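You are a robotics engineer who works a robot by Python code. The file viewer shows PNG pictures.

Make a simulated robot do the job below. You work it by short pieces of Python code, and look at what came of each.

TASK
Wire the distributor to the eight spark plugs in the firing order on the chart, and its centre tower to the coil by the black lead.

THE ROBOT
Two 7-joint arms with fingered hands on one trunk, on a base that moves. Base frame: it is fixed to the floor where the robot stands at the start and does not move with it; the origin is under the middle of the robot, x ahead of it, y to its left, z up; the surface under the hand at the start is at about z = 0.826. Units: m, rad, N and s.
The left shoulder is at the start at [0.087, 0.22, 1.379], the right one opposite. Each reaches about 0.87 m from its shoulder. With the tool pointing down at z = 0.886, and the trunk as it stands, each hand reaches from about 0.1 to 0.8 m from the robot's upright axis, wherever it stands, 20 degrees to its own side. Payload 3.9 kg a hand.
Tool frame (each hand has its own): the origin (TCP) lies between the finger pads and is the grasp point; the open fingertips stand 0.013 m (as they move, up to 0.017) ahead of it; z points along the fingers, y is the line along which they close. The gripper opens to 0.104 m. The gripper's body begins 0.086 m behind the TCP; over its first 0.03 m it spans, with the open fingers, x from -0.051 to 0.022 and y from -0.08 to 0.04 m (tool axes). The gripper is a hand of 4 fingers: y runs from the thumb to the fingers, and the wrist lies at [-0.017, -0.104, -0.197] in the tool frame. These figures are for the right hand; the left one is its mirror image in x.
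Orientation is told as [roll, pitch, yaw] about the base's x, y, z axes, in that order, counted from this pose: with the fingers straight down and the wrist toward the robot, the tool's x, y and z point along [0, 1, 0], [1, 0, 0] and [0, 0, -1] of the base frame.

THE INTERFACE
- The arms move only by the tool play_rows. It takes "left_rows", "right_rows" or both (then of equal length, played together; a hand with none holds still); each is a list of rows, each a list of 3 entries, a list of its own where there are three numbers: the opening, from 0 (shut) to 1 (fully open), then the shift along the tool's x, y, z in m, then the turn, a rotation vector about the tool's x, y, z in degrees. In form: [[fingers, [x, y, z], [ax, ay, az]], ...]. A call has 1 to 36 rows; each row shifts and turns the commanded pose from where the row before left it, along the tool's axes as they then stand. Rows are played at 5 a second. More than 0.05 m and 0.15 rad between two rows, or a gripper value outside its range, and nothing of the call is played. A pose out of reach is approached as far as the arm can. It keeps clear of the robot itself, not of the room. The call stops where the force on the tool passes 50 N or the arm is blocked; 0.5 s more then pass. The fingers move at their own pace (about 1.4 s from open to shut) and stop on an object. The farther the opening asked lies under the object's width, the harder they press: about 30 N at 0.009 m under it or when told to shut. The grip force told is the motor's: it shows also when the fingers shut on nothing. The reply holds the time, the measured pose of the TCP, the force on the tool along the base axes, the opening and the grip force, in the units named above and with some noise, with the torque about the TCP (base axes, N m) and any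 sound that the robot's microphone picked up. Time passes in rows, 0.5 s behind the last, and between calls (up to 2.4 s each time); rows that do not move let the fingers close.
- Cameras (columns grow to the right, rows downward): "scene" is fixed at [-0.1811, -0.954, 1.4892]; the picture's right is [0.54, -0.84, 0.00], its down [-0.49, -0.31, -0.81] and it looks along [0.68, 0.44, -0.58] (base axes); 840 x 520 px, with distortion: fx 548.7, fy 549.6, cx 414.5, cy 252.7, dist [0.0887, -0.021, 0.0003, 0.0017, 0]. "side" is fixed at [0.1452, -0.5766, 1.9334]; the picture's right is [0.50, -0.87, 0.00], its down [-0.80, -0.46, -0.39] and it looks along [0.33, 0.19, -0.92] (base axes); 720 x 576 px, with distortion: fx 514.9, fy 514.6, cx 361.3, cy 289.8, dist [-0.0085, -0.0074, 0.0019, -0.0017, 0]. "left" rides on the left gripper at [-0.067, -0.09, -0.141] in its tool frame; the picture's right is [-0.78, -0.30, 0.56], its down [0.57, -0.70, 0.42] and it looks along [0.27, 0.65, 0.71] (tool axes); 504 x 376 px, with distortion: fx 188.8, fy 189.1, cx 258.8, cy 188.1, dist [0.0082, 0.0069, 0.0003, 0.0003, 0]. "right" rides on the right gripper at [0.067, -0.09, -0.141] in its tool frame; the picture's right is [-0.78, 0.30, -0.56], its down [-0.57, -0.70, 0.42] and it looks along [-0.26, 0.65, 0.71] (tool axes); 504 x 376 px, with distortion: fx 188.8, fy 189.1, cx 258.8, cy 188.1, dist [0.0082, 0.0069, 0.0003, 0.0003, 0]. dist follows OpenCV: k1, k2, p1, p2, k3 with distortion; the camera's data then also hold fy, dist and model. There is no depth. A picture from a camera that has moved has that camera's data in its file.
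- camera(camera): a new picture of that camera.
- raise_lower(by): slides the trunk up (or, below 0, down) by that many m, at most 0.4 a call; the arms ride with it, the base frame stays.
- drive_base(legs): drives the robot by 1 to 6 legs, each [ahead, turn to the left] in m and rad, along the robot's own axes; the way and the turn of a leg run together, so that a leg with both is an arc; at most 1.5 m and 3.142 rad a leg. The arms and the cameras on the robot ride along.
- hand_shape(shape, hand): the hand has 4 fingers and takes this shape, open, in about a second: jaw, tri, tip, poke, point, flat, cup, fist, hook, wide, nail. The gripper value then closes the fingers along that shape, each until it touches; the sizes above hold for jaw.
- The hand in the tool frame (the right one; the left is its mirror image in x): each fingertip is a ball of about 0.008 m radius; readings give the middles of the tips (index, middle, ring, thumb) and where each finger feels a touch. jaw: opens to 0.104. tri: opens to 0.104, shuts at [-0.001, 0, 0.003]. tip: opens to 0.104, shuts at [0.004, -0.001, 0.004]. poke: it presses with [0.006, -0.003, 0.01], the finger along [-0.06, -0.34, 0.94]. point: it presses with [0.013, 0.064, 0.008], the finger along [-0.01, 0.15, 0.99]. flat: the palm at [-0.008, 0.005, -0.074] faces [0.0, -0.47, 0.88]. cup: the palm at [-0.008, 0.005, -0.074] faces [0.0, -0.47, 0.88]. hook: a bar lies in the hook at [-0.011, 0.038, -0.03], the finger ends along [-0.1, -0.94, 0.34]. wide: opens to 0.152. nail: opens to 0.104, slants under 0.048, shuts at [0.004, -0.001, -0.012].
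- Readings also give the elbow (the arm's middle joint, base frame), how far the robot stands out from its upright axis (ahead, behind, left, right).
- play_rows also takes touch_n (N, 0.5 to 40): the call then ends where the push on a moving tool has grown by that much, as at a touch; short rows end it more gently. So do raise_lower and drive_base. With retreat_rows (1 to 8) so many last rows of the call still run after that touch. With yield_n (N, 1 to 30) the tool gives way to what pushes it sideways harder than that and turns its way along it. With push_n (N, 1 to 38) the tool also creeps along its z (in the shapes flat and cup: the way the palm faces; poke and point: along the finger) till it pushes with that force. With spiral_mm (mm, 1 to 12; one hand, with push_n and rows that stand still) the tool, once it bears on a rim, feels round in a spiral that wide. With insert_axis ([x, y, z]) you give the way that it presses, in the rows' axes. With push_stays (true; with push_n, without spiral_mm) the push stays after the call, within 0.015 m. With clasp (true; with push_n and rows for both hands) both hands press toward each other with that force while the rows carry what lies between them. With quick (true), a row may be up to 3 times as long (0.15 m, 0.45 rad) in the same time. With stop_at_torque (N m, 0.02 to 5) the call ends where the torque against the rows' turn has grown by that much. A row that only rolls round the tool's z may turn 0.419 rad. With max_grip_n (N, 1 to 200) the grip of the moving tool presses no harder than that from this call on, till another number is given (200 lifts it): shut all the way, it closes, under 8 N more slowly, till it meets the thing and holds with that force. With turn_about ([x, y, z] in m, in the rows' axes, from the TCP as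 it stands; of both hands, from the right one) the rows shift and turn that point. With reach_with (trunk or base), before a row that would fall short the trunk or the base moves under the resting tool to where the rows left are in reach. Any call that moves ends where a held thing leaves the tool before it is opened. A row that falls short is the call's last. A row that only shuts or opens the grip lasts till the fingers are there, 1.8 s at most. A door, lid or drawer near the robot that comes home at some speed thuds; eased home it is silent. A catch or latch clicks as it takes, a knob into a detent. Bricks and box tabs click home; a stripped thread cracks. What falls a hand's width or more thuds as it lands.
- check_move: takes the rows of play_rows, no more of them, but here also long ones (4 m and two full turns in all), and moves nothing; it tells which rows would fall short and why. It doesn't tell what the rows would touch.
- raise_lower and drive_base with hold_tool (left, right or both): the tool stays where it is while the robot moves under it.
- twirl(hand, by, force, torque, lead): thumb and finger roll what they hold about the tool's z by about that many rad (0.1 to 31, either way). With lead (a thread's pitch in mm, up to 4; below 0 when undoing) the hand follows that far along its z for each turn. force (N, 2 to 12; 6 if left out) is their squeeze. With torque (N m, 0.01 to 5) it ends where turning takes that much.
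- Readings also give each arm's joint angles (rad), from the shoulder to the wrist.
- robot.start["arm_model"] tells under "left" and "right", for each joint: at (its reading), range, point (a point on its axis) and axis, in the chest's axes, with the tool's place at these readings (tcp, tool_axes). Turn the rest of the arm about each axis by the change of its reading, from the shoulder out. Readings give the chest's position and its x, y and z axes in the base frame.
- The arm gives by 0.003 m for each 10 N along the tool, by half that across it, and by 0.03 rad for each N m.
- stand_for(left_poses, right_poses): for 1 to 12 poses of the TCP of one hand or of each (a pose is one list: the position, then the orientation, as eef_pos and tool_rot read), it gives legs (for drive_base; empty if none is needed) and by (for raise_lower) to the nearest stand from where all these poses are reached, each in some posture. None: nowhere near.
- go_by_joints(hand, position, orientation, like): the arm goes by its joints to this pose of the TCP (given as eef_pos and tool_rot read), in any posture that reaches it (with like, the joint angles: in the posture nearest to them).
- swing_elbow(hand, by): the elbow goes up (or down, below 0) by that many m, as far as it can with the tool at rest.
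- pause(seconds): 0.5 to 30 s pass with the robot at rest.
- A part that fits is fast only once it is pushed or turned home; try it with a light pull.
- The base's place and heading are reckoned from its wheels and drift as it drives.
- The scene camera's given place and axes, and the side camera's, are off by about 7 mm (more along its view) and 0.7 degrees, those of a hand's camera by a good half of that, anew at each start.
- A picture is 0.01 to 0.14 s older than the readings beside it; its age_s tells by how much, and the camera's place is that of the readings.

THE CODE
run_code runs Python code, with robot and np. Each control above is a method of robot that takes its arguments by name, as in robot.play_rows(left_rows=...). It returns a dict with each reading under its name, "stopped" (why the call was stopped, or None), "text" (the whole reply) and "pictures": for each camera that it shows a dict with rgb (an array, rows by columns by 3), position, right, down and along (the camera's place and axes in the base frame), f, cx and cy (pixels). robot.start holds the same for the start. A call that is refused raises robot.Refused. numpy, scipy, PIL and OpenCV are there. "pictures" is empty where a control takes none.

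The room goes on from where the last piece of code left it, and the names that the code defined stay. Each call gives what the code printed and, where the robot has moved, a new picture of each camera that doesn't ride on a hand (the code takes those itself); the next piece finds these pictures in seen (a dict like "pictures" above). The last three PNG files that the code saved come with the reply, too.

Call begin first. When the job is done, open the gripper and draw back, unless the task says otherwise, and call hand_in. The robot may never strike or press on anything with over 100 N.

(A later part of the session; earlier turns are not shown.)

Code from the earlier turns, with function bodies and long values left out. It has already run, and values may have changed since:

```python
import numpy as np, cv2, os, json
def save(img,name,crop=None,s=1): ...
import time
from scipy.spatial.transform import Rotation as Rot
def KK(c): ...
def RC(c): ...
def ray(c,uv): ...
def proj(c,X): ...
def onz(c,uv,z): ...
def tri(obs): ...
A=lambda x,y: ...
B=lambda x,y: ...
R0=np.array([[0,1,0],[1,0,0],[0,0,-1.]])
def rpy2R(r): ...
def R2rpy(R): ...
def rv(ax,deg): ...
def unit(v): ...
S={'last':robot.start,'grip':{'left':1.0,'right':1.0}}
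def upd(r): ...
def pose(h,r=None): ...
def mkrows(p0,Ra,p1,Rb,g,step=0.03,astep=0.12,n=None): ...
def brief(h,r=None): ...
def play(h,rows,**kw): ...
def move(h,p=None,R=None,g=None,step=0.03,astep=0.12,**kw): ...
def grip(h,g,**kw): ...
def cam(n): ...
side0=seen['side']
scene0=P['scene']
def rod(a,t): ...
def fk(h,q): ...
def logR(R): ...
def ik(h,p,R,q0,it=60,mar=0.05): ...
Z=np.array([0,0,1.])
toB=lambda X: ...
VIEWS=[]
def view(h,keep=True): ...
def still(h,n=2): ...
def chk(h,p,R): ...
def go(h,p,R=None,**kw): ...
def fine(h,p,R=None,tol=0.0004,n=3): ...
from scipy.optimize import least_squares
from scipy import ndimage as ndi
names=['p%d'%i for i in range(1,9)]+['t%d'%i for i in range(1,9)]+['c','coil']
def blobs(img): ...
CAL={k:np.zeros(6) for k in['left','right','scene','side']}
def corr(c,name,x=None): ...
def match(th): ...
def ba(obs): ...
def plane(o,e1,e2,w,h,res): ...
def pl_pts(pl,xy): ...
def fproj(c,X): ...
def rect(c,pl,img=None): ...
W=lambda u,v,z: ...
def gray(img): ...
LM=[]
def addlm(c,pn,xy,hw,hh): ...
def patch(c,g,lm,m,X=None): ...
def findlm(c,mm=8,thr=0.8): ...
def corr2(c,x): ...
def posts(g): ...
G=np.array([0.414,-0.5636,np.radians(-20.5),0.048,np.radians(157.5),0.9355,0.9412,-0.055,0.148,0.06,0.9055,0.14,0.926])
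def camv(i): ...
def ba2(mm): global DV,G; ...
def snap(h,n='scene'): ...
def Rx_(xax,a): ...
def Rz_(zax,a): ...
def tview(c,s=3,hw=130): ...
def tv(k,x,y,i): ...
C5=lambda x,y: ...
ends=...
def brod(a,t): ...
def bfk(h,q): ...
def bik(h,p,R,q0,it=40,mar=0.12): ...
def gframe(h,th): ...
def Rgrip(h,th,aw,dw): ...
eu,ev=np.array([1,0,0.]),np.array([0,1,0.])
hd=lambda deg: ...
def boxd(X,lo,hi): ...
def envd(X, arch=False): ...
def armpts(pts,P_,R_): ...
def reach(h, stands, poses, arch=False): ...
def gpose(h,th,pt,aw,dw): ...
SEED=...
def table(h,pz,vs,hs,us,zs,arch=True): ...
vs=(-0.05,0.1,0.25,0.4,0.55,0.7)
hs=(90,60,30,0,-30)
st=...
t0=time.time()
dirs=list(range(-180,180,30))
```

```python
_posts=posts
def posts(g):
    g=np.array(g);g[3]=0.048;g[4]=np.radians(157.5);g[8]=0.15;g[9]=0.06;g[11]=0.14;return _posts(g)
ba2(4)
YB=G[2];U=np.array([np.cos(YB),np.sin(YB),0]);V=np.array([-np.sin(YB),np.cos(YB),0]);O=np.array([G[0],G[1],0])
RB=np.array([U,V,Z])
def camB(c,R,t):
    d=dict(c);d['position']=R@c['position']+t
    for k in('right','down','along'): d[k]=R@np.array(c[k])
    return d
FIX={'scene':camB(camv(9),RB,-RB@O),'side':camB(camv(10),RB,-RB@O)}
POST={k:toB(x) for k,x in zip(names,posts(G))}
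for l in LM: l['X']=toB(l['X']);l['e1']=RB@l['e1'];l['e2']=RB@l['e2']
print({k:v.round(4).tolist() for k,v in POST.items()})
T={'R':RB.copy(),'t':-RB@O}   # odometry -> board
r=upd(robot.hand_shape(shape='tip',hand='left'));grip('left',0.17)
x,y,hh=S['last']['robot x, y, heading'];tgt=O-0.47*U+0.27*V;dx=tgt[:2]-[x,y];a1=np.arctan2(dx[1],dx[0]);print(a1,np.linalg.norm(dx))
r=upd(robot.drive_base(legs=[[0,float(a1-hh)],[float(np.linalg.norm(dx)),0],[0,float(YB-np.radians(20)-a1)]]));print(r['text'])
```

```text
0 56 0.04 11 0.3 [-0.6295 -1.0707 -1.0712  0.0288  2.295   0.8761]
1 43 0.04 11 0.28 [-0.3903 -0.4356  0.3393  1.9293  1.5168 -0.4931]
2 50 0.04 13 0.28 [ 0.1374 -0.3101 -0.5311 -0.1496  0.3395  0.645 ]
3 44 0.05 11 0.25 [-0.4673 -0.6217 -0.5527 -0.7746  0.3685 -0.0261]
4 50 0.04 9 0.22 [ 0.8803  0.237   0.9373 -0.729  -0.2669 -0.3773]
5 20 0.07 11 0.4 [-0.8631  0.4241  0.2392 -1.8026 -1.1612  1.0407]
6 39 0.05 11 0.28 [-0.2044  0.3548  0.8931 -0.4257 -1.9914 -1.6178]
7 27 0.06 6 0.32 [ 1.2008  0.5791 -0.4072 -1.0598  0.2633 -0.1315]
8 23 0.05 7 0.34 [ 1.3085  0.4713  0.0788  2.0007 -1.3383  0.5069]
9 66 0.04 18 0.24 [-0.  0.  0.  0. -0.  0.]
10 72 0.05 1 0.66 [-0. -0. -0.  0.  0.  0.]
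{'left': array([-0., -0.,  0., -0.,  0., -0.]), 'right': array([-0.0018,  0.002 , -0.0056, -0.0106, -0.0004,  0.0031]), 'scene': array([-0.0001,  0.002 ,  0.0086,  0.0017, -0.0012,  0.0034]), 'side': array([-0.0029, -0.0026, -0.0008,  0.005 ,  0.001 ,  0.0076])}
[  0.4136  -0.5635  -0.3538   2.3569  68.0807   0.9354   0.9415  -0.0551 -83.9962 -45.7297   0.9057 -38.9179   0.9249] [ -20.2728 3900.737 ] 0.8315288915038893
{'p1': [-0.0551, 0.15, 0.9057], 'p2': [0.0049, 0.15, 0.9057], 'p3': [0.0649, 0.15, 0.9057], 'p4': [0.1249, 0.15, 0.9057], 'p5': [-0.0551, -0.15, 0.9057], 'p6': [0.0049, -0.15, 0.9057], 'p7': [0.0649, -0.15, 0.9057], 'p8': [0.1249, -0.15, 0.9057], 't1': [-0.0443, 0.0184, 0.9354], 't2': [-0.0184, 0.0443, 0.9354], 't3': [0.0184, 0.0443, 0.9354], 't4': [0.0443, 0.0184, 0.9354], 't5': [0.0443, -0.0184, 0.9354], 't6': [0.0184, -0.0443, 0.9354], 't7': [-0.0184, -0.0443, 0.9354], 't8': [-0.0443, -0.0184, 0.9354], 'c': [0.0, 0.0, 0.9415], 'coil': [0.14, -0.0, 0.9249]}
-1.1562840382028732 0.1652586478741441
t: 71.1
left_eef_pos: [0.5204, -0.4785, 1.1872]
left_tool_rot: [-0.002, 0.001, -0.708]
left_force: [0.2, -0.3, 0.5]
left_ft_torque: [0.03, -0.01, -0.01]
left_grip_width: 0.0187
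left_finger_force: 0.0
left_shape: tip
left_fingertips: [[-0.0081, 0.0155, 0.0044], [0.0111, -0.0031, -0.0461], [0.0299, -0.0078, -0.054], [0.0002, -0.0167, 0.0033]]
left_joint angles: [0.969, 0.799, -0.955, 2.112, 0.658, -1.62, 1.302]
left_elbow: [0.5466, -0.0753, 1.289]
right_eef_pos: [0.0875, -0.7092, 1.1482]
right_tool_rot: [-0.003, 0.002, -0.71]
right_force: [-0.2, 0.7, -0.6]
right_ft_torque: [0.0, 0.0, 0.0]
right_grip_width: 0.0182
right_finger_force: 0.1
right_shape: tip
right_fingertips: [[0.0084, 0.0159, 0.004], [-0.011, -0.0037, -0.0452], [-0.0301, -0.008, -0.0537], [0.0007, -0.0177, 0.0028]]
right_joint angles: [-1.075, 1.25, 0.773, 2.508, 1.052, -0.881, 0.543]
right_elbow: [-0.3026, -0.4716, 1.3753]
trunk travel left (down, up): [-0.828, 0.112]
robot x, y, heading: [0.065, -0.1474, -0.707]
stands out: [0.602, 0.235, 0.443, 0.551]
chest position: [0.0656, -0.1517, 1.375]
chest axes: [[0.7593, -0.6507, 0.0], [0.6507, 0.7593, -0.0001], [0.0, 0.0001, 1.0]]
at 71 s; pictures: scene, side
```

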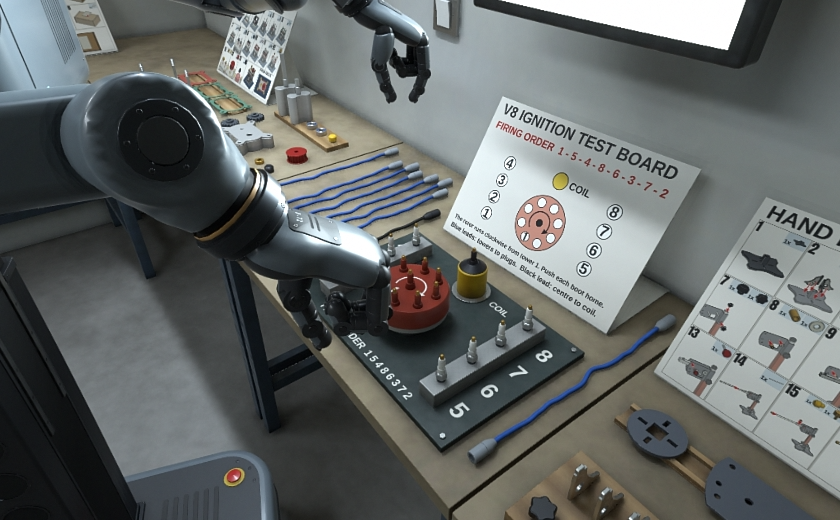

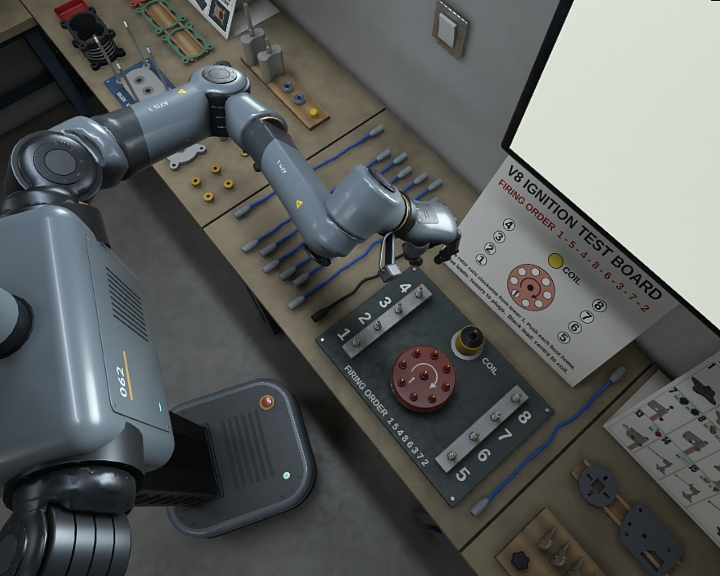

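```python
def bpose(h,r=None):
    p,R=pose(h,r);return T['R']@p+T['t'],T['R']@R
def toO(p,R): return T['R'].T@(np.array(p,float)-T['t']),T['R'].T@R
def chestB():
    r=S['last'];return T['R']@np.array(r['chest position'])+T['t'],T['R']@np.array(r['chest axes']).T
def jq(h): return np.array(S['last'][h+'_joint angles'])
def armW(h,q):
    c,Rc=chestB();P_,R_,pts,_=bfk(h,np.atleast_2d(q));X,rad=armpts(pts,P_,R_);return X@Rc.T+c,rad
def sim(h,path,q=None):
    c,Rc=chestB();q=jq(h) if q is None else q;qs=[];es=[]
    for p,R in path:
        q,e=ik(h,Rc.T@(p-c),Rc.T@R,q,40,0.02);qs.append(q);es.append(e)
    X,rad=armW(h,np.array(qs));return np.array(qs),max(es),(envd(X)-rad).min()
def interp(p0,Ra,p1,Rb,n):
    w=logR(Ra.T@Rb);return [(p0+(p1-p0)*s,Ra@Rot.from_rotvec(w*s).as_matrix()) for s in np.arange(1,n+1)/n]
def st(h):
    r=S['last'];p,R=bpose(h);X,rad=armW(h,jq(h))
    return f"{h} p{p.round(4)} F{(T['R']@r[h+'_force']).round(1)} w{r[h+'_grip_width']} gf{r[h+'_finger_force']} q{jq(h).round(1)} elb{X[0,2].round(2)} clr{(envd(X)-rad).min():.3f} stop={r['stopped']}"
class Halt(Exception): pass
def bmove(h,p=None,R=None,g=None,step=0.03,astep=0.12,check=True,**kw):
    p0,Ra=bpose(h);p=p0 if p is None else np.array(p,float);R=Ra if R is None else R
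    po,Ro=toO(p,R)
    if check:
        t=chk(h,po,Ro)
        if 'every row' not in t: raise Halt('not moved: '+t)
        qs,e,cl=sim(h,interp(p0,Ra,p,R,6))
        if cl<0.005: raise Halt(f'not moved: clearance {cl:.3f}')
    r=move(h,po,Ro,g,step,astep,**kw)
    if r['stopped'] and 'touch_n' not in kw: raise Halt(r['stopped'])
    return r
def bfine(h,p,R=None,tol=0.0004,n=3):
    R=bpose(h)[1] if R is None else R;po,Ro=toO(p,R);fine(h,po,Ro,tol,n)
def bcam(n):
    c=cam(n)
    if n in FIX: return dict(FIX[n],rgb=c['rgb'],name=n)
    d=camB(corr(c,n),T['R'],T['t']);d['name']=n;d['raw']=c;d['tp'],d['tR']=bpose(n);return d
def loc(c,mm=7,sp=0.002,sr=0.008,verbose=False):
    d=c
    for m_ in(mm,4):
        ob=findlm(d,m_)
        if len(ob)<4: return dict(c,nlm=len(ob),dx=np.zeros(6),res=9,ob=ob)
        X=np.array([LM[o[0]]['X'] for o in ob]);UV=np.array([o[1] for o in ob])
        f=lambda x:np.r_[(fproj(corr2(c,x),X)-UV).ravel()/0.12,x/np.array([sp]*3+[sr]*3)]
        s=least_squares(f,np.zeros(6),loss='soft_l1',x_scale=0.001);s=least_squares(f,s.x,loss='cauchy',f_scale=1.5,x_scale=0.001);d=corr2(c,s.x)
    e=np.linalg.norm(fproj(d,X)-UV,axis=1);d.update(nlm=int((e<0.4).sum()),dx=s.x,res=float(np.median(e)),ob=[o for o,a in zip(ob,e) if a<0.4]);return d
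DN=lambda yaw:rv(Z,yaw)@R0
LV=[]
L=[([0.05,0.12,1.08],DN(-20)),([0.03,0.10,1.03],DN(-10)@np.eye(3)),([0.02,0.06,1.03],Rgrip('left',45,-Z,hd(-90))),([0.03,0.03,1.03],Rgrip('left',45,-Z,hd(-60))),([0.06,0.12,1.02],Rgrip('left',30,-Z,hd(-110))),([0.1,0.15,1.02],Rgrip('left',45,-Z,hd(-90))),([0.04,0.15,1.06],rv(eu,20)@DN(-20))]
for p,R in L:
    try:
        bmove('left',p,R);still('left');c=loc(bcam('left'),14,0.01,0.02);LV.append(c);print(st('left'),c['nlm'],round(c['res'],2),c['dx']*1000)
    except Halt as e: print(e)
```

```text
left p[0.05   0.1228 1.0804] F[-0.   0.1 -0.5] w0.0187 gf0.0 q[ 0.8  0.8 -1.1  2.1  0.4 -1.5  1.4] elb[-0.07  0.52  1.24] clr0.203 stop=None 47 0.08 [ 7.739   3.8067  0.4216  5.7927 -4.7275 -6.3334]
left p[0.0273 0.0979 1.0301] F[-0.3 -0.3 -0.1] w0.0187 gf0.0 q[ 0.8  0.6 -1.2  1.9  0.3 -1.6  1.6] elb[-0.08  0.48  1.21] clr0.202 stop=None 49 0.07 [ 6.9198  5.0075  1.3785  7.5274 -5.5821 -4.6642]
left p[0.022  0.0586 1.029 ] F[ 0.1 -0.2 -0.3] w0.0187 gf0.1 q[ 0.4  0.6 -1.1  2.  -0.1 -1.1  2.2] elb[-0.15  0.53  1.15] clr0.157 stop=None 56 0.06 [ 5.      7.618   2.5563  9.2328 -6.8751 -6.1429]
left p[0.0309 0.0308 1.0309] F[0.1 0.1 0.1] w0.0187 gf0.0 q[ 0.4  0.2 -1.1  1.7 -0.4 -1.6  2.6] elb[-0.18  0.42  1.12] clr0.158 stop=None 53 0.04 [ 3.677   8.3868  0.3124 11.3204 -7.119  -6.3605]
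left p[0.0605 0.1203 1.0205] F[ 0.5 -0.4  0.8] w0.0187 gf0.0 q[ 0.5  0.8 -1.   2.   0.3 -1.   1.8] elb[-0.12  0.57  1.2 ] clr0.175 stop=None 51 0.05 [ 6.3828  5.7685  2.2735  8.155  -7.8952 -6.2713]
left p[0.0995 0.1506 1.0186] F[-0.7 -0.7 -0.2] w0.0187 gf0.0 q[ 0.3  0.8 -0.9  2.   0.1 -0.9  2.1] elb[-0.17  0.59  1.17] clr0.164 stop=None 46 0.06 [ 5.3836  6.8047  1.7216  8.6068 -8.2165 -4.2571]
left p[0.0415 0.1486 1.0612] F[-0.6 -0.   0. ] w0.0187 gf0.0 q[ 0.9  0.7 -1.3  2.   0.5 -1.7  1.3] elb[-0.05  0.48  1.26] clr0.212 stop=None 44 0.1 [ 7.5886  2.8253  1.4957  5.8345 -4.8198 -4.9838]
at 86 s; pictures: scene, side
```

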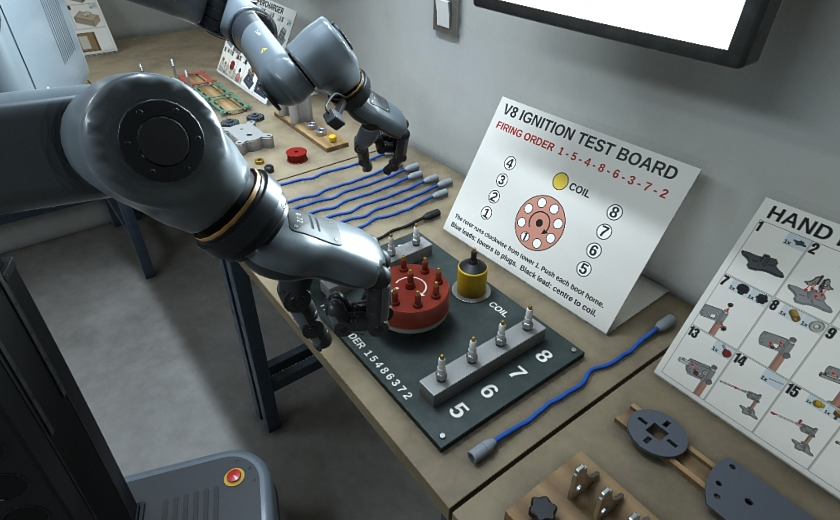

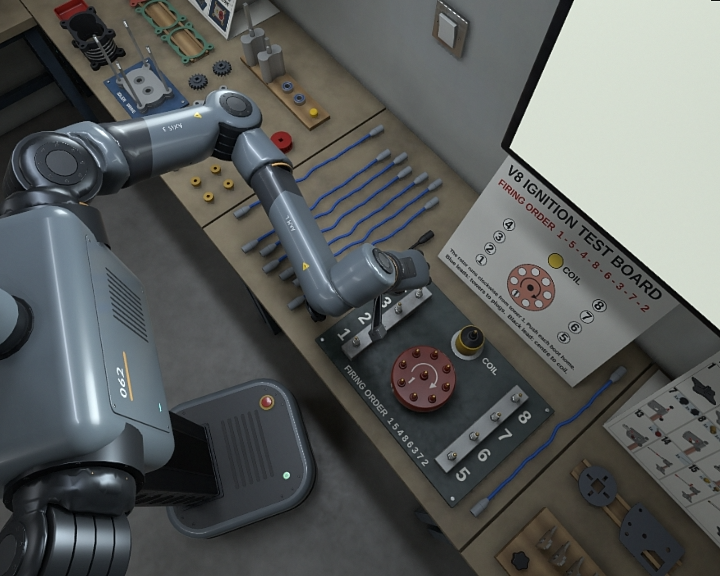

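```python
bmove('left',[0.1,0.42,1.12],DN(-20))
L=[([-0.1,-0.12,1.1],DN(-20)),([-0.02,-0.10,1.03],DN(0)),([0.02,-0.06,1.03],Rgrip('right',45,-Z,hd(90))),([0.0,-0.03,1.03],Rgrip('right',45,-Z,hd(50))),([0.04,-0.12,1.02],Rgrip('right',45,-Z,hd(20))),([0.08,-0.15,1.02],Rgrip('right',45,-Z,hd(80))),([-0.05,-0.15,1.1],DN(-20))]
for p,R in L:
    try:
        bmove('right',p,R);still('right');c=loc(bcam('right'),14,0.01,0.02);LV.append(c);print(st('right'),c['nlm'],round(c['res'],2),c['dx']*1000)
    except Halt as e: print(e)
def solveT(views,fitcal=True):
    def mk(x):
        Rz=rv(Z,np.degrees(x[3]));return Rz@T['R'],Rz@T['t']+x[:3],{'left':CAL['left']+x[4:10],'right':CAL['right']+x[10:16]}
    def f(x,pr=True):
        R,t,C=mk(x);r=[]
        for v in views:
            d=camB(corr2(v['raw'],C[v['name']]),R,t);r.append(np.r_[(v['position']-d['position'])/0.0007,logR(RC(v).T@RC(d))/0.002])
        if not pr: return np.array(r)*([.7]*3+[2]*3)
        k=1 if fitcal else 1e-3
        return np.r_[np.ravel(r),x[4:10]/np.array([.005]*3+[.01]*3)/k,x[10:16]/np.array([.001]*3+[.002]*3)/k]
    s=least_squares(f,np.zeros(16),x_scale=0.001);print('dT',s.x[:4]*1000);print(f(s.x,False).round(1))
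    T['R'],T['t'],C=mk(s.x);CAL.update(C)
solveT(LV);print(CAL)
```

```text
right p[-0.1001 -0.1218  1.1002] F[-0.8  0.4 -0.3] w0.0182 gf0.1 q[-0.9  2.4  0.4  2.3  0.5 -0.6  1.9] elb[-0.45 -0.21  1.52] clr0.285 stop=None 52 0.06 [ 2.201   2.9128 -0.4166  3.2158 -2.442  -5.0262]
not moved: right hand would fall short: row 2, 3 (row 2: joint 1, 2 at its end (1 is at the shoulder); short by 0.006 m and 0.017 rad; another posture of the arm reaches the last pose; with reach_with the robot looks for a place from which the rows are in reach)
not moved: right hand would fall short: row 3, 4, 5, 6 (row 3: joint 1 at its end (1 is at the shoulder); short by 0.012 m and 0.052 rad; another posture of the arm reaches the last pose; with reach_with the robot looks for a place from which the rows are in reach)
not moved: right hand would fall short: row 4, 5, 6, 7 (row 4: joint 1, 2 at its end (1 is at the shoulder); short by 0.01 m and 0.052 rad; another posture of the arm reaches the last pose; with reach_with the robot looks for a place from which the rows are in reach)
not moved: right hand would fall short: row 4, 5, 6, 7, 8, 9 (row 4: joint 1, 2 at its end (1 is at the shoulder); short by 0.006 m and 0.035 rad; another posture of the arm reaches the last pose; with reach_with the robot looks for a place from which the rows are in reach)
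not moved: right hand would fall short: row 3, 4, 5, 6 (row 3: joint 1, 2 at its end (1 is at the shoulder); short by 0.026 m and 0.105 rad; another posture of the arm reaches the last pose; with reach_with the robot looks for a place from which the rows are in reach)
right p[-0.0482 -0.1501  1.0989] F[-0.   0.4  1.3] w0.0182 gf0.1 q[-1.   2.5  0.5  2.1  0.6 -0.5  1.9] elb[-0.41 -0.19  1.53] clr0.274 stop=None 51 0.06 [ 2.4904  2.4846  0.5842  0.8693 -1.6337 -3.267 ]
dT [-3.119  -2.7266 -1.9971 -4.2721]
[[-0.7 -0.5  0.3  0.9 -1.6 -0.4]
 [ 0.3  0.4 -0.5  0.3  0.2  1.4]
 [ 0.1  0.2 -0.6  0.3 -0.5 -0.2]
 [-0.6 -0.2  0.4 -0.4  1.5 -0.9]
 [ 0.1  0.2  0.1 -0.5 -0.  -1. ]
 [-0.2  0.4  0.6 -2.  -0.7  0.5]
 [ 0.6 -0.3 -1.1 -0.1 -0.1  0.2]
 [-0.3  0.1  0.6  0.2  0.1 -1.7]
 [ 0.7 -0.3  0.2  0.1 -0.7  1.2]]
{'left': array([ 0.003 ,  0.0038,  0.0017,  0.0089, -0.0044, -0.0024]), 'right': array([-0.0004,  0.0007, -0.0061, -0.0108, -0.0005,  0.0024]), 'scene': array([-0.0001,  0.002 ,  0.0086,  0.0017, -0.0012,  0.0034]), 'side': array([-0.0029, -0.0026, -0.0008,  0.005 ,  0.001 ,  0.0076])}
at 93 s; pictures: scene, side
```

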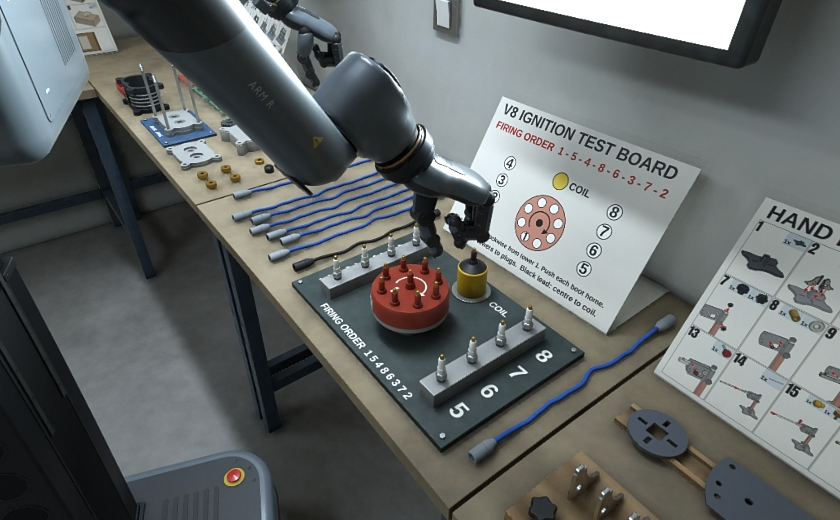

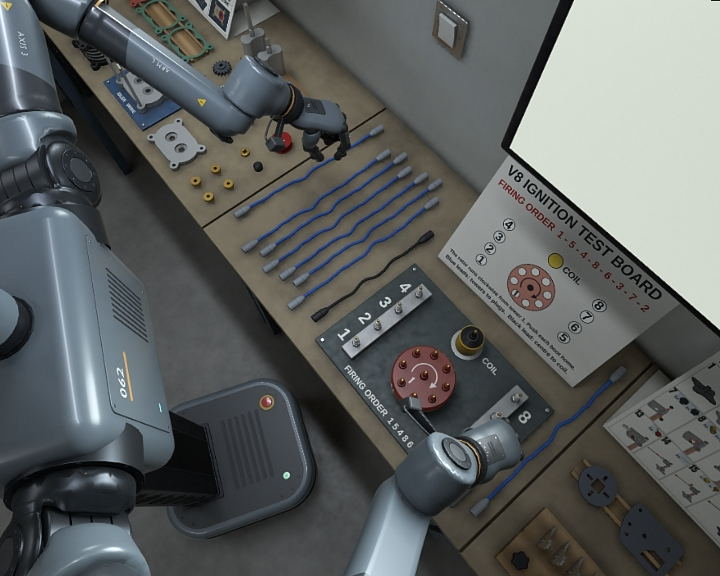

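```python
def stand():
    c,Rc=chestB();return (c[0],c[1],np.degrees(np.arctan2(Rc[1,0],Rc[0,0])),c[2])
def gbj(h,p,R,like=None):
    po,Ro=toO(p,R)
    if like is None: like=reach(h,[stand()],[(np.array(p,float),R)])[1][0,0]
    r=upd(robot.go_by_joints(hand=h,position=po.tolist(),orientation=R2rpy(Ro).tolist(),like=[float(a) for a in like]));return r
print(stand());p,R=bpose('right');print(reach('right',[stand()],[(p,R)]))
r=upd(robot.swing_elbow(hand='right',by=-0.35));print(st('right'))
try: gbj('right',p,R);print(st('right'))
except robot.Refused as e: print(e)
for p,R in L[1:]:
    try:
        bmove('right',p,R);still('right');c=loc(bcam('right'),14,0.01,0.02);LV.append(c);print(st('right'),c['nlm'],round(c['res'],2),c['dx']*1000)
    except Halt as e: print(e)
solveT(LV);print(CAL)
```

```text
(np.float64(-0.47179476108996765), np.float64(0.2663203029006801), np.float64(-20.535388487571744), np.float64(1.371102886538427))
(array([[0.3912]]), array([[[ 0.1639,  0.1525, -0.0734,  2.1193,  0.0788, -1.616 ,  0.1784]]]))
right p[-0.0515 -0.1524  1.0966] F[ 0.7  0.1 -0.9] w0.0182 gf0.0 q[-1.1  2.4  0.6  2.1  0.6 -0.5  1.7] elb[-0.43 -0.21  1.5 ] clr0.272 stop=None
right p[-0.0522 -0.1522  1.0962] F[0.6 0.4 0.1] w0.0182 gf0.1 q[ 0.2  0.2 -0.1  2.1  0.1 -1.6  0.2] elb[-0.43 -0.03  1.1 ] clr0.273 stop=None
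right p[-0.0196 -0.1007  1.0311] F[-1.   0.2 -0.8] w0.0182 gf0.1 q[ 0.1  0.2 -0.2  2.   0.3 -1.4 -0. ] elb[-0.44 -0.05  1.1 ] clr0.206 stop=None 56 0.04 [ 0.4939 -0.481   0.1447 -0.6509 -0.8834 -1.5327]
right p[ 0.0204 -0.06    1.029 ] F[ 0.3 -0.1  0.8] w0.0182 gf0.0 q[ 0.2  0.2 -0.   1.8  0.8 -1.3  0.3] elb[-0.41 -0.05  1.1 ] clr0.159 stop=None 51 0.05 [-0.6118 -1.6037 -1.0429 -0.7723  0.9129  0.5176]
right p[ 0.0004 -0.0306  1.0294] F[0.1 0.4 0.3] w0.0182 gf0.0 q[-0.1  0.2 -0.4  2.1  0.  -1.   1.3] elb[-0.5  -0.01  1.09] clr0.165 stop=None 57 0.05 [-1.7487  0.5459 -0.1231 -0.8736  2.7812  0.8372]
right p[ 0.0394 -0.1196  1.0222] F[-0.2 -0.2 -0.8] w0.0182 gf0.0 q[ 0.1  0.2 -0.4  1.8 -0.3 -1.1  1.9] elb[-0.46 -0.04  1.09] clr0.150 stop=None 31 0.06 [-0.5314 -1.1859 -1.3994 -1.262   2.051   1.9833]
right p[ 0.0808 -0.1492  1.0192] F[ 0.2 -0.5  0.4] w0.0182 gf0.0 q[ 0.5  0.7 -0.5  1.5  1.3 -0.8  0.6] elb[-0.4  -0.18  1.19] clr0.158 stop=None 48 0.05 [-0.4994 -0.505  -0.3377 -0.4456 -1.3974  1.1548]
right p[-0.053  -0.1517  1.1002] F[0.3 0.  0.7] w0.0182 gf0.1 q[ 0.3  1.2 -0.5  2.2  0.6 -1.2  1. ] elb[-0.49 -0.24  1.26] clr0.277 stop=None 49 0.08 [ 0.1093  0.056  -0.758   0.7428  0.8746  0.9715]
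dT [0.0947 0.073  0.4774 0.4613]
[[-0.8 -0.7  0.3  0.8 -1.7 -0.5]
 [ 0.3  0.3 -0.5  0.2  0.   1.3]
 [ 0.   0.4 -0.7  0.3 -0.3 -0.3]
 [-0.8 -0.1  0.3 -0.5  1.6 -1. ]
 [ 0.1  0.3  0.  -0.5 -0.  -1. ]
 [-0.2  0.6  0.5 -2.  -0.6  0.5]
 [ 0.5 -0.6 -1.2 -0.2 -0.4  0.1]
 [-0.4 -0.3  0.1  0.   0.3 -2.5]
 [ 0.6 -0.7 -0.3 -0.1 -0.6  0.4]
 [ 0.6 -0.5 -0.1  0.4 -1.3 -1.9]
 [ 0.5  0.1  1.2  0.3 -0.6  0.2]
 [ 0.4  1.5 -0.7  0.7 -1.6  1.6]
 [-0.1 -0.1  1.2 -1.2 -0.8  2. ]
 [ 0.   0.1 -0.1 -2.   0.1 -0.6]
 [-0.6 -0.1  0.1  0.   1.5 -0.1]]
{'left': array([ 0.0032,  0.0041,  0.002 ,  0.0088, -0.0046, -0.0027]), 'right': array([-0.0007,  0.0006, -0.0063, -0.0111, -0.0002,  0.0025]), 'scene': array([-0.0001,  0.002 ,  0.0086,  0.0017, -0.0012,  0.0034]), 'side': array([-0.0029, -0.0026, -0.0008,  0.005 ,  0.001 ,  0.0076])}
at 112 s; pictures: scene, side
```

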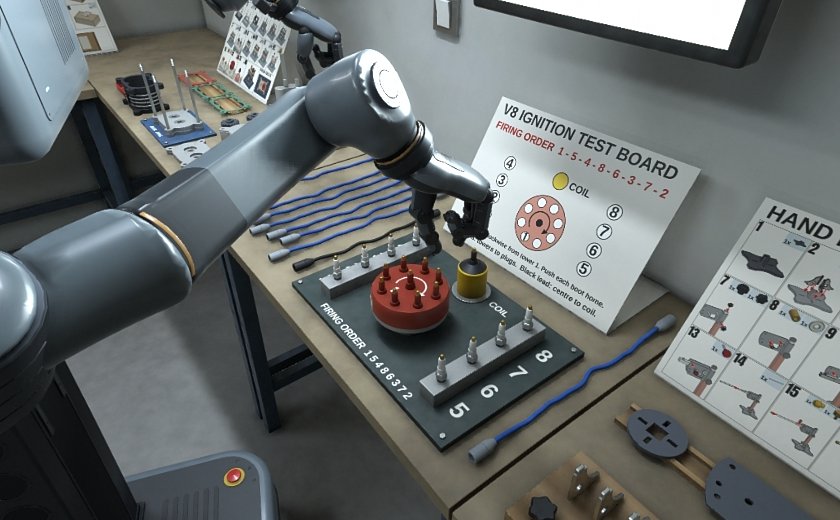

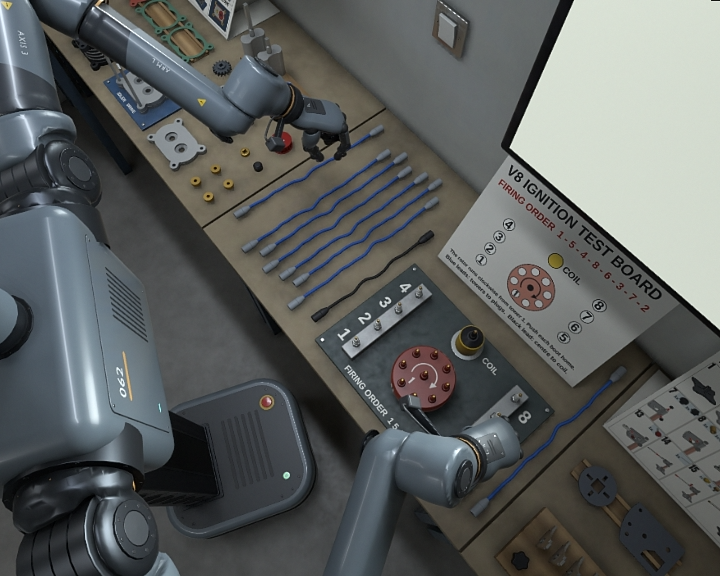

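```python
bmove('right',[-0.10,-0.2,1.12],Rgrip('right',45,-Z,hd(70)))
r=upd(robot.raise_lower(by=-0.10,hold_tool='both'));print(r['stopped'],stand());print(st('left'));print(st('right'))
p,R=gpose('left',52,[0.29,0.32,0.92],eu,-Z)
bmove('left',p+[-0.03,0,0.08],R);print(st('left'))
bmove('left',p,R);still('left');print(st('left'))
c=bcam('left');c2=loc(c);print(c2['nlm'],c2['dx']*1000)
save(c['rgb'],'a.png',s=2.5)
```

```text
None (np.float64(-0.4710191768879577), np.float64(0.2657238295374081), np.float64(-20.508958877727565), np.float64(1.2726802516651121))
left p[0.0956 0.4184 1.1197] F[ 0.7 -0.1  0.8] w0.0187 gf0.1 q[ 0.5  2.2 -0.7  2.5  1.3 -0.6  1. ] elb[-0.25  0.68  1.44] clr0.304 stop=None
right p[-0.0993 -0.1977  1.1193] F[-0.1  0.1 -0.4] w0.0182 gf0.1 q[-0.2  1.2  0.3  2.2  1.5 -1.   0.9] elb[-0.59 -0.22  1.19] clr0.289 stop=None
left p[0.2609 0.3198 1.0055] F[0.  0.2 0.5] w0.0187 gf0.0 q[ 0.7  1.4 -1.1  1.8  0.7 -0.2 -0.1] elb[-0.12  0.66  1.24] clr0.163 stop=None
left p[0.2944 0.3193 0.925 ] F[ 0.1 -0.2 -0.6] w0.0187 gf0.1 q[ 0.7  1.2 -1.2  1.5  0.7 -0.1 -0.1] elb[-0.1   0.62  1.2 ] clr0.145 stop=None
31 [-1.1272 -0.4639 -0.0994  1.2173  1.3265 -0.7918]
at 120 s; pictures: scene, side, a.png
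```

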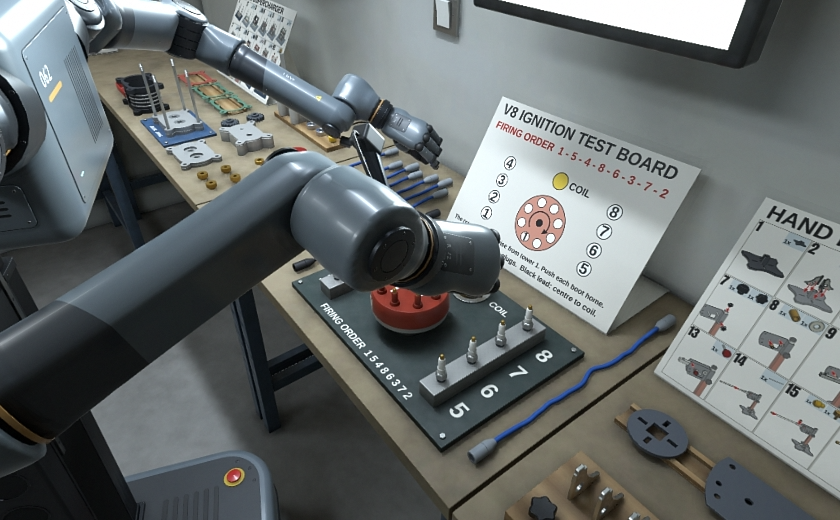

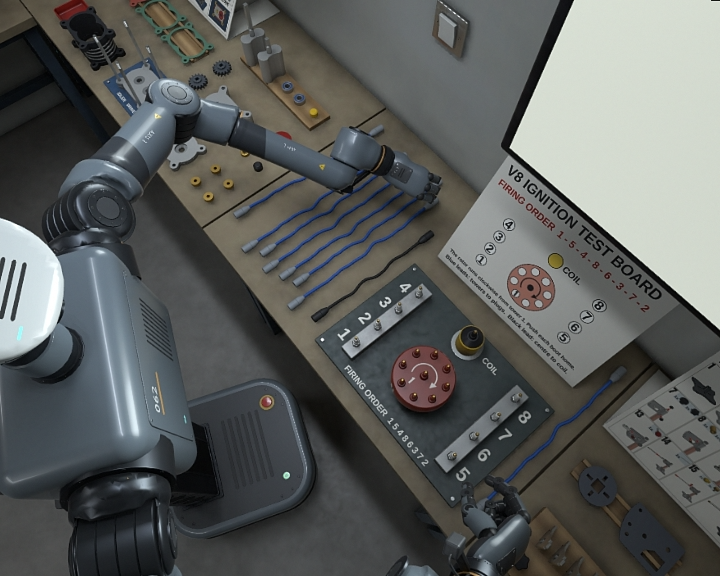

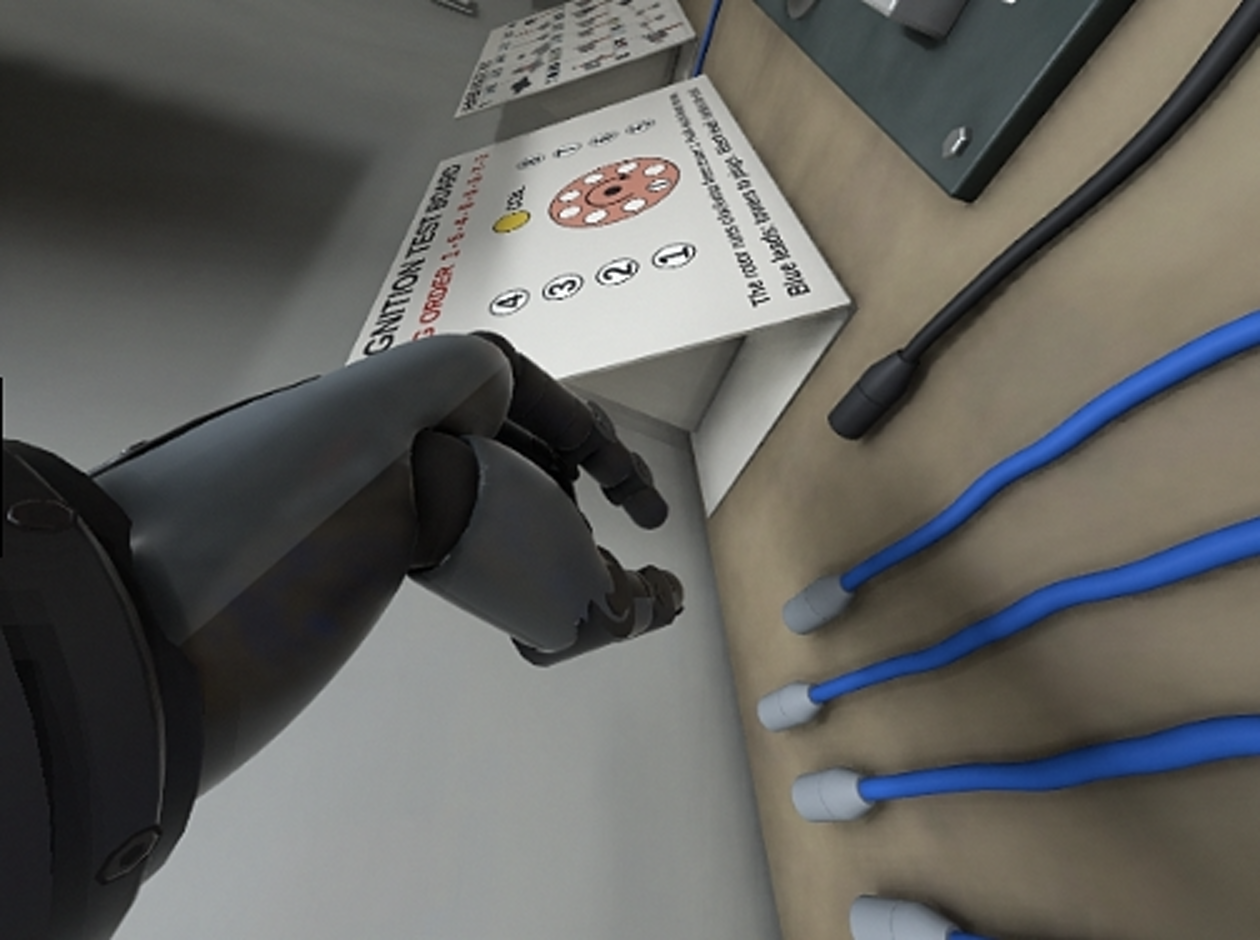

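```python
BD=dict(R=0.009,L1=0.028,L2=0.014,r2=0.0052)
def perp(a):
    e=np.cross(a,Z if abs(a[2])<0.9 else eu);e/=np.linalg.norm(e);return e,np.cross(a,e)
ANG=np.linspace(0,2*np.pi,48,endpoint=False)
def bootpts(P_,a,bd=None):
    bd=bd or BD;e1,e2=perp(a);cir=np.cos(ANG)[:,None]*e1+np.sin(ANG)[:,None]*e2
    return np.concatenate([P_+bd['R']*cir,P_-a*bd['L1']+bd['R']*cir,P_-a*(bd['L1']+bd['L2'])+bd['r2']*cir])
def sil(c,P_,a,bd=None,ds=1.2):
    uv=fproj(c,bootpts(P_,a,bd));idx=cv2.convexHull(uv.astype(np.float32),returnPoints=False).ravel()
    nx=np.roll(idx,-1);L_=np.linalg.norm(uv[nx]-uv[idx],axis=1);cum=np.r_[0,np.cumsum(L_)];s=np.arange(0,cum[-1],ds);k=np.searchsorted(cum,s,'right')-1;t=(s-cum[k])/np.maximum(L_[k],1e-9)
    i0,i1=idx[k],nx[k];pt=uv[i0]*(1-t[:,None])+uv[i1]*t[:,None];tn=uv[i1]-uv[i0];tn/=np.linalg.norm(tn,axis=1)[:,None]+1e-12;n=np.c_[tn[:,1],-tn[:,0]]
    n*=np.sign(((pt-uv.mean(0))*n).sum(1))[:,None];return i0,i1,t,pt,n
def samp(img,uv): uv=uv.astype(np.float32);return cv2.remap(img,uv[...,0],uv[...,1],cv2.INTER_CUBIC,borderMode=cv2.BORDER_REPLICATE)
def edges(c,P_,a,rad,bd=None,mask=None,thr=5):
    i0,i1,t,pt,n=sil(c,P_,a,bd);s=np.arange(-rad,rad+.01,0.25);img=c['rgb'].astype(np.float32)
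    pr=samp(img,pt[:,None]+s[None,:,None]*n[:,None]);d=ndi.gaussian_filter1d(pr,2,axis=1,order=1,mode='nearest')*4
    g=np.sqrt((d.mean(2))**2+4*(d[...,2]-d[...,0])**2);gw=g*np.exp(-0.5*(s/(1.2*rad))**2);k=gw.argmax(1);ok=(k>0)&(k<len(s)-1)&(g[np.arange(len(k)),k]>thr)
    e=pt+s[k][:,None]*n
    if mask is not None: ok&=~mask(e)
    return i0[ok],i1[ok],t[ok],e[ok],n[ok]
def edres(c,E,P_,a,bd=None):
    i0,i1,t,e,n=E;uv=fproj(c,bootpts(P_,a,bd));return ((uv[i0]*(1-t[:,None])+uv[i1]*t[:,None]-e)*n).sum(1)
def overlay(c,boots,s=6,hw=30,ctr=None,pts=(),gam=0.7):
    ctr=fproj(c,boots[0][0]-boots[0][1]*0.02 if ctr is None else np.array(ctr,float));x0,y0=np.round(ctr-hw).astype(int)
    img=cv2.copyMakeBorder(c['rgb'],400,400,400,400,cv2.BORDER_CONSTANT);x0=np.clip(x0,-399,img.shape[1]-401-2*hw);y0=np.clip(y0,-399,img.shape[0]-401-2*hw)
    im=cv2.resize((255*(img[y0+400:y0+400+2*hw,x0+400:x0+400+2*hw]/255.)**gam).astype(np.uint8),None,fx=s,fy=s,interpolation=cv2.INTER_CUBIC)
    f=lambda uv:np.round((uv-[x0,y0]+.5)*s-.5).astype(int)
    for P_,a in boots:
        for q in f(sil(c,P_,a,ds=1.5)[3]): cv2.circle(im,tuple(map(int,q)),1,(255,0,0),-1)
    for X in pts: cv2.circle(im,tuple(map(int,f(fproj(c,np.array(X,float))))),2,(0,255,0),-1)
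    return im
sideB=dict(FIX['side'],rgb=side0['rgb']);sceneB=dict(FIX['scene'],rgb=scene0['rgb'])
BOOT={}
for k,e in ends.items():
    X=[onz(sideB,C5(*x),0.835) for x in e];BOOT[k+'n']=(X[0],unit(X[0]-X[1]));BOOT[k+'f']=(X[2],unit(X[2]-X[3]))
X=[onz(sideB,B(*x),0.835) for x in[(760,1213),(805,1165),(1210,773),(1176,812)]];BOOT['Rn']=(X[0],unit(X[0]-X[1]));BOOT['Rf']=(X[2],unit(X[2]-X[3]))
cL=c2;ks=['L7f','L6f','L5f','L4f','Kf'];cs=[cL,sideB,sceneB]
x=np.r_[np.concatenate([[*BOOT[k][0][:2],np.arctan2(BOOT[k][1][1],BOOT[k][1][0]),] for k in ks]),0.835,0.009,0.028,0.014,0.0052,0]
def unp(x): return [(np.array([x[3*i],x[3*i+1],x[-6]]),np.array([np.cos(x[3*i+2])*np.cos(x[-1]),np.sin(x[3*i+2])*np.cos(x[-1]),np.sin(x[-1])])) for i in range(len(ks))],dict(R=x[-5],L1=x[-4],L2=x[-3],r2=x[-2])
for rad in(3,3,2,1.5,1.5):
    bs,bd=unp(x);E=[[edges(c,*b,rad,bd) for c in cs] for b in bs]
    def f(x):
        bs,bd=unp(x);return np.concatenate([edres(c,e,*b,bd) for b,ee in zip(bs,E) for c,e in zip(cs,ee)])/0.3
    x=least_squares(f,x,loss='cauchy',x_scale=0.001).x
bs,bd=unp(x);BD.update(bd);print(bd,x[-6],x[-1]);print(np.median(abs(f(x)))*0.3)
for k,b in zip(ks,bs): print(k,*b);BOOT[k]=b
save(np.vstack([np.hstack([overlay(c,[b],6,22) for b in bs]) for c in cs]),'a.png')
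```

```text
{'R': np.float64(0.00781728385021205), 'L1': np.float64(0.030063714865318295), 'L2': np.float64(0.008537946876833583), 'r2': np.float64(0.0034883962997199905)} 0.8286902232121194 -0.0686894419163508
0.24857534569819412
L7f [0.3458 0.3236 0.8287] [ 0.9975  0.0183 -0.0686]
L6f [0.3898 0.3584 0.8287] [ 0.9976 -0.0123 -0.0686]
L5f [0.3746 0.3962 0.8287] [ 0.9974  0.0198 -0.0686]
L4f [0.3544 0.4357 0.8287] [ 0.9969  0.0397 -0.0686]
Kf [0.2708 0.2597 0.8287] [ 0.9974 -0.023  -0.0686]
at 120 s; pictures: a.png
```

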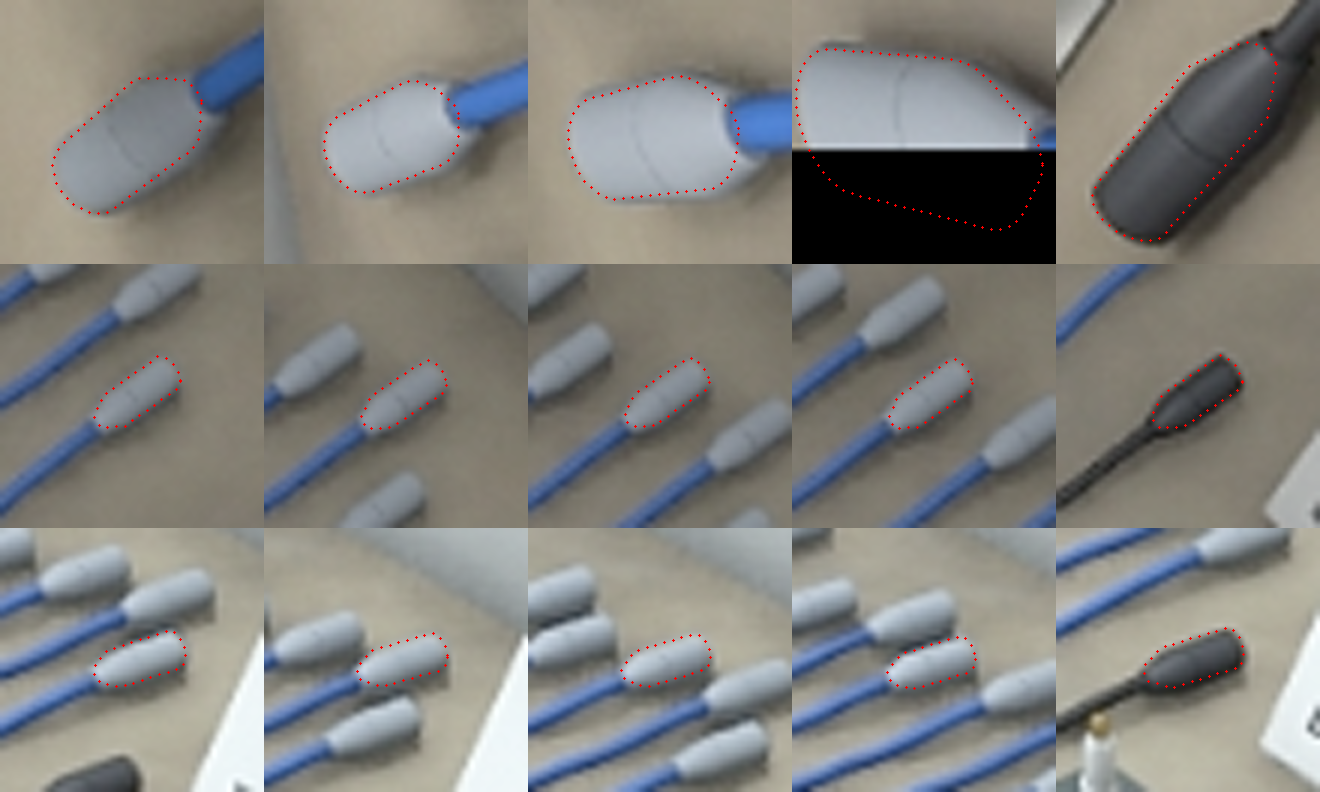

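```python
def edges(c,P_,a,rad,bd=None,mask=None,thr=3,mode=None):
    mode=mode or EM[0]
    i0,i1,t,pt,n=sil(c,P_,a,bd);s=np.arange(-rad,rad+.01,0.25);img=c['rgb'].astype(np.float32)
    pr=samp(img,pt[:,None]+s[None,:,None]*n[:,None]);H,Wd=img.shape[:2]
    if mode=='table':
        ch=np.minimum(100*(pr[...,2]-pr[...,0])/(pr.mean(2)+20),20);g=-ndi.gaussian_filter1d(ch,2,axis=1,order=1,mode='nearest')*4
    else:
        d=ndi.gaussian_filter1d(pr,2,axis=1,order=1,mode='nearest')*4;g=np.sqrt((d.mean(2))**2+2*(d[...,2]-d[...,0])**2)
    gw=g*np.exp(-0.5*(s/(1.2*rad))**2);k=gw.argmax(1);ok=(k>0)&(k<len(s)-1)&(g[np.arange(len(k)),k]>thr)
    e=pt+s[k][:,None]*n;ok&=(e[:,0]>2)&(e[:,0]<Wd-3)&(e[:,1]>2)&(e[:,1]<H-3)
    if mask is not None: ok&=~mask(e)
    return i0[ok],i1[ok],t[ok],e[ok],n[ok]
EM=['table']
ks=['L7f','L6f','L5f','L7n','L6n','Rn','Rf'];
x=np.r_[np.concatenate([[*BOOT[k][0][:2],np.arctan2(BOOT[k][1][1],BOOT[k][1][0]),] for k in ks]),0.831,0.0088,0.030,0.012,0.005,0]
v8=VIEWS[8];v8B=loc(camB(corr(v8,'right'),RB,-RB@O));v1B=loc(camB(corr(VIEWS[1],'right'),RB,-RB@O))
CS=[[cL,sideB,sceneB]]*3+[[v1B,sideB,sceneB]]*2+[[v8B,sideB,sceneB]]*2
for rad in(4,4,3,2,1.5,1.5):
    bs,bd=unp(x);E=[[edges(c,*b,rad,bd) for c in cs] for b,cs in zip(bs,CS)]
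    def f(x):
        bs,bd=unp(x);return np.concatenate([edres(c,e,*b,bd) for b,ee,cs in zip(bs,E,CS) for c,e in zip(cs,ee)])/0.3
    x=least_squares(f,x,loss='cauchy',x_scale=0.001).x
bs,bd=unp(x);BD.update(bd);print(bd,x[-6],x[-1]);print(np.median(abs(f(x)))*0.3)
for k,b in zip(ks,bs): print(k,*b);BOOT[k]=b
save(np.vstack([np.hstack([overlay(cs[j],[b],4,26) for b,cs in zip(bs,CS)]) for j in range(3)]),'a.png')
```

```text
{'R': np.float64(0.008894513681196118), 'L1': np.float64(0.024168581501208385), 'L2': np.float64(0.04194286536285004), 'r2': np.float64(0.0033125310743050656)} 0.8286851206726717 -0.0004029669777285347
0.2422931204038119
L7f [0.3447 0.3235 0.8287] [ 1.     -0.0042 -0.0004]
L6f [0.389  0.3584 0.8287] [ 0.9999 -0.0109 -0.0004]
L5f [0.3736 0.3958 0.8287] [ 1.      0.0002 -0.0004]
L7n [-0.1131  0.323   0.8287] [-1.     -0.0009 -0.0004]
L6n [-0.069   0.3621  0.8287] [-1.      0.0095 -0.0004]
Rn [-0.0897 -0.2578  0.8287] [-1.      0.0009 -0.0004]
Rf [ 0.3704 -0.2572  0.8287] [ 0.9998  0.0181 -0.0004]
at 120 s; pictures: a.png
```

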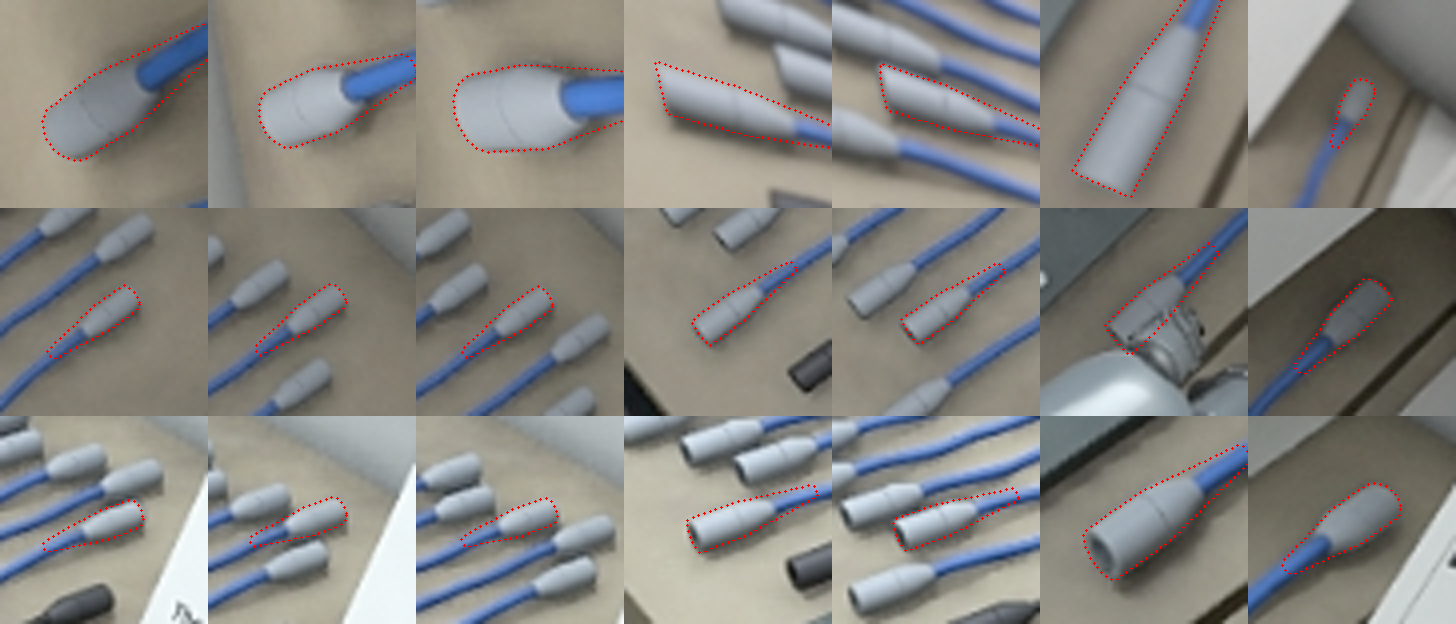

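```python
BD.update(R=0.0087,L1=0.030,L2=0.012,r2=0.0052)
def tips(h):
    p,R=bpose(h);t=np.array(S['last'][h+'_fingertips']);return p+t[[0,3]]@R.T
grip('left',0.24)
TH=52
pt=np.array([0.3447-0.025,0.3235,0.8287])
p,R=gpose('left',TH,pt,eu,-Z)
bmove('left',p+[0,0,0.03],R);bfine('left',p+[0,0,0.03],R);print(st('left'));print(tips('left'),S['last']['left_fingertips'])
c=loc(bcam('left'));print(c['nlm'],c['dx']*1000)
dp=c['position']-bcam('left')['position'];print(dp)
bmove('left',p+[0,0,0.012],R,step=0.01)
r=bmove('left',p+[0,0,-0.004],R,step=0.002,touch_n=2.0);print(r['text'][:400]);print(st('left'));print(tips('left'))
c=bcam('left');save(overlay(c,[BOOT['L7f']],6,70,pts=tips('left')),'a.png')
```

```text
left p[0.3207 0.3226 0.8642] F[ 0.1 -0.6  0.3] w0.0249 gf0.0 q[ 0.8  1.  -1.3  1.2  0.8  0.1 -0.2] elb[-0.08  0.58  1.18] clr0.085 stop=None
[[0.3199 0.3023 0.859 ]
 [0.3201 0.3424 0.8582]] [[-0.0084, 0.0187, 0.0044], [0.0111, -0.0031, -0.0461], [0.0299, -0.0078, -0.054], [0.0004, -0.0205, 0.0034]]
19 [-0.0543 -0.9077  1.3449  2.0458 -0.2218 -0.102 ]
[ 0.0005 -0.0015 -0.0002]
STOPPED stopped in row 8 (left hand): the force on the tool changed by as much as was asked; the commanded pose now lies on the row's line, as far along as the tool got
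t: 126.8
left_eef_pos: [0.8309, -0.3687, 0.8365]
left_tool_rot: [0.658, -0.183, -1.763]
left_force: [-1.2, -0.2, 1.0]
left_ft_torque: [0.01, 0.03, 0.0]
left_grip_width: 0.0249
left_finger_force: 0.1
left_shape: tip
left_fingertips: [[-0.0084, 0.0187, 0.0044], [0.0111, -0.0031, -0.0461], [0.0299, -0.0078, -0.054], [0.0004, -0.0205, 0.0034]]
left_touch: [-, -, -, [-0.0044, -0.0234, 0.0132]]
left_joi
left p[0.3222 0.3234 0.835 ] F[-1.1 -0.6  1. ] w0.0249 gf0.1 q[ 0.8  1.  -1.4  1.1  0.8  0.2 -0.2] elb[-0.08  0.56  1.16] clr0.056 stop=stopped in row 8 (left hand): the force on the tool changed by as much as was asked; the commanded pose now lies on the row's line, as far along as the tool got
[[0.3214 0.3031 0.8299]
 [0.3215 0.3433 0.8288]]
at 127 s; pictures: scene, side, a.png
```

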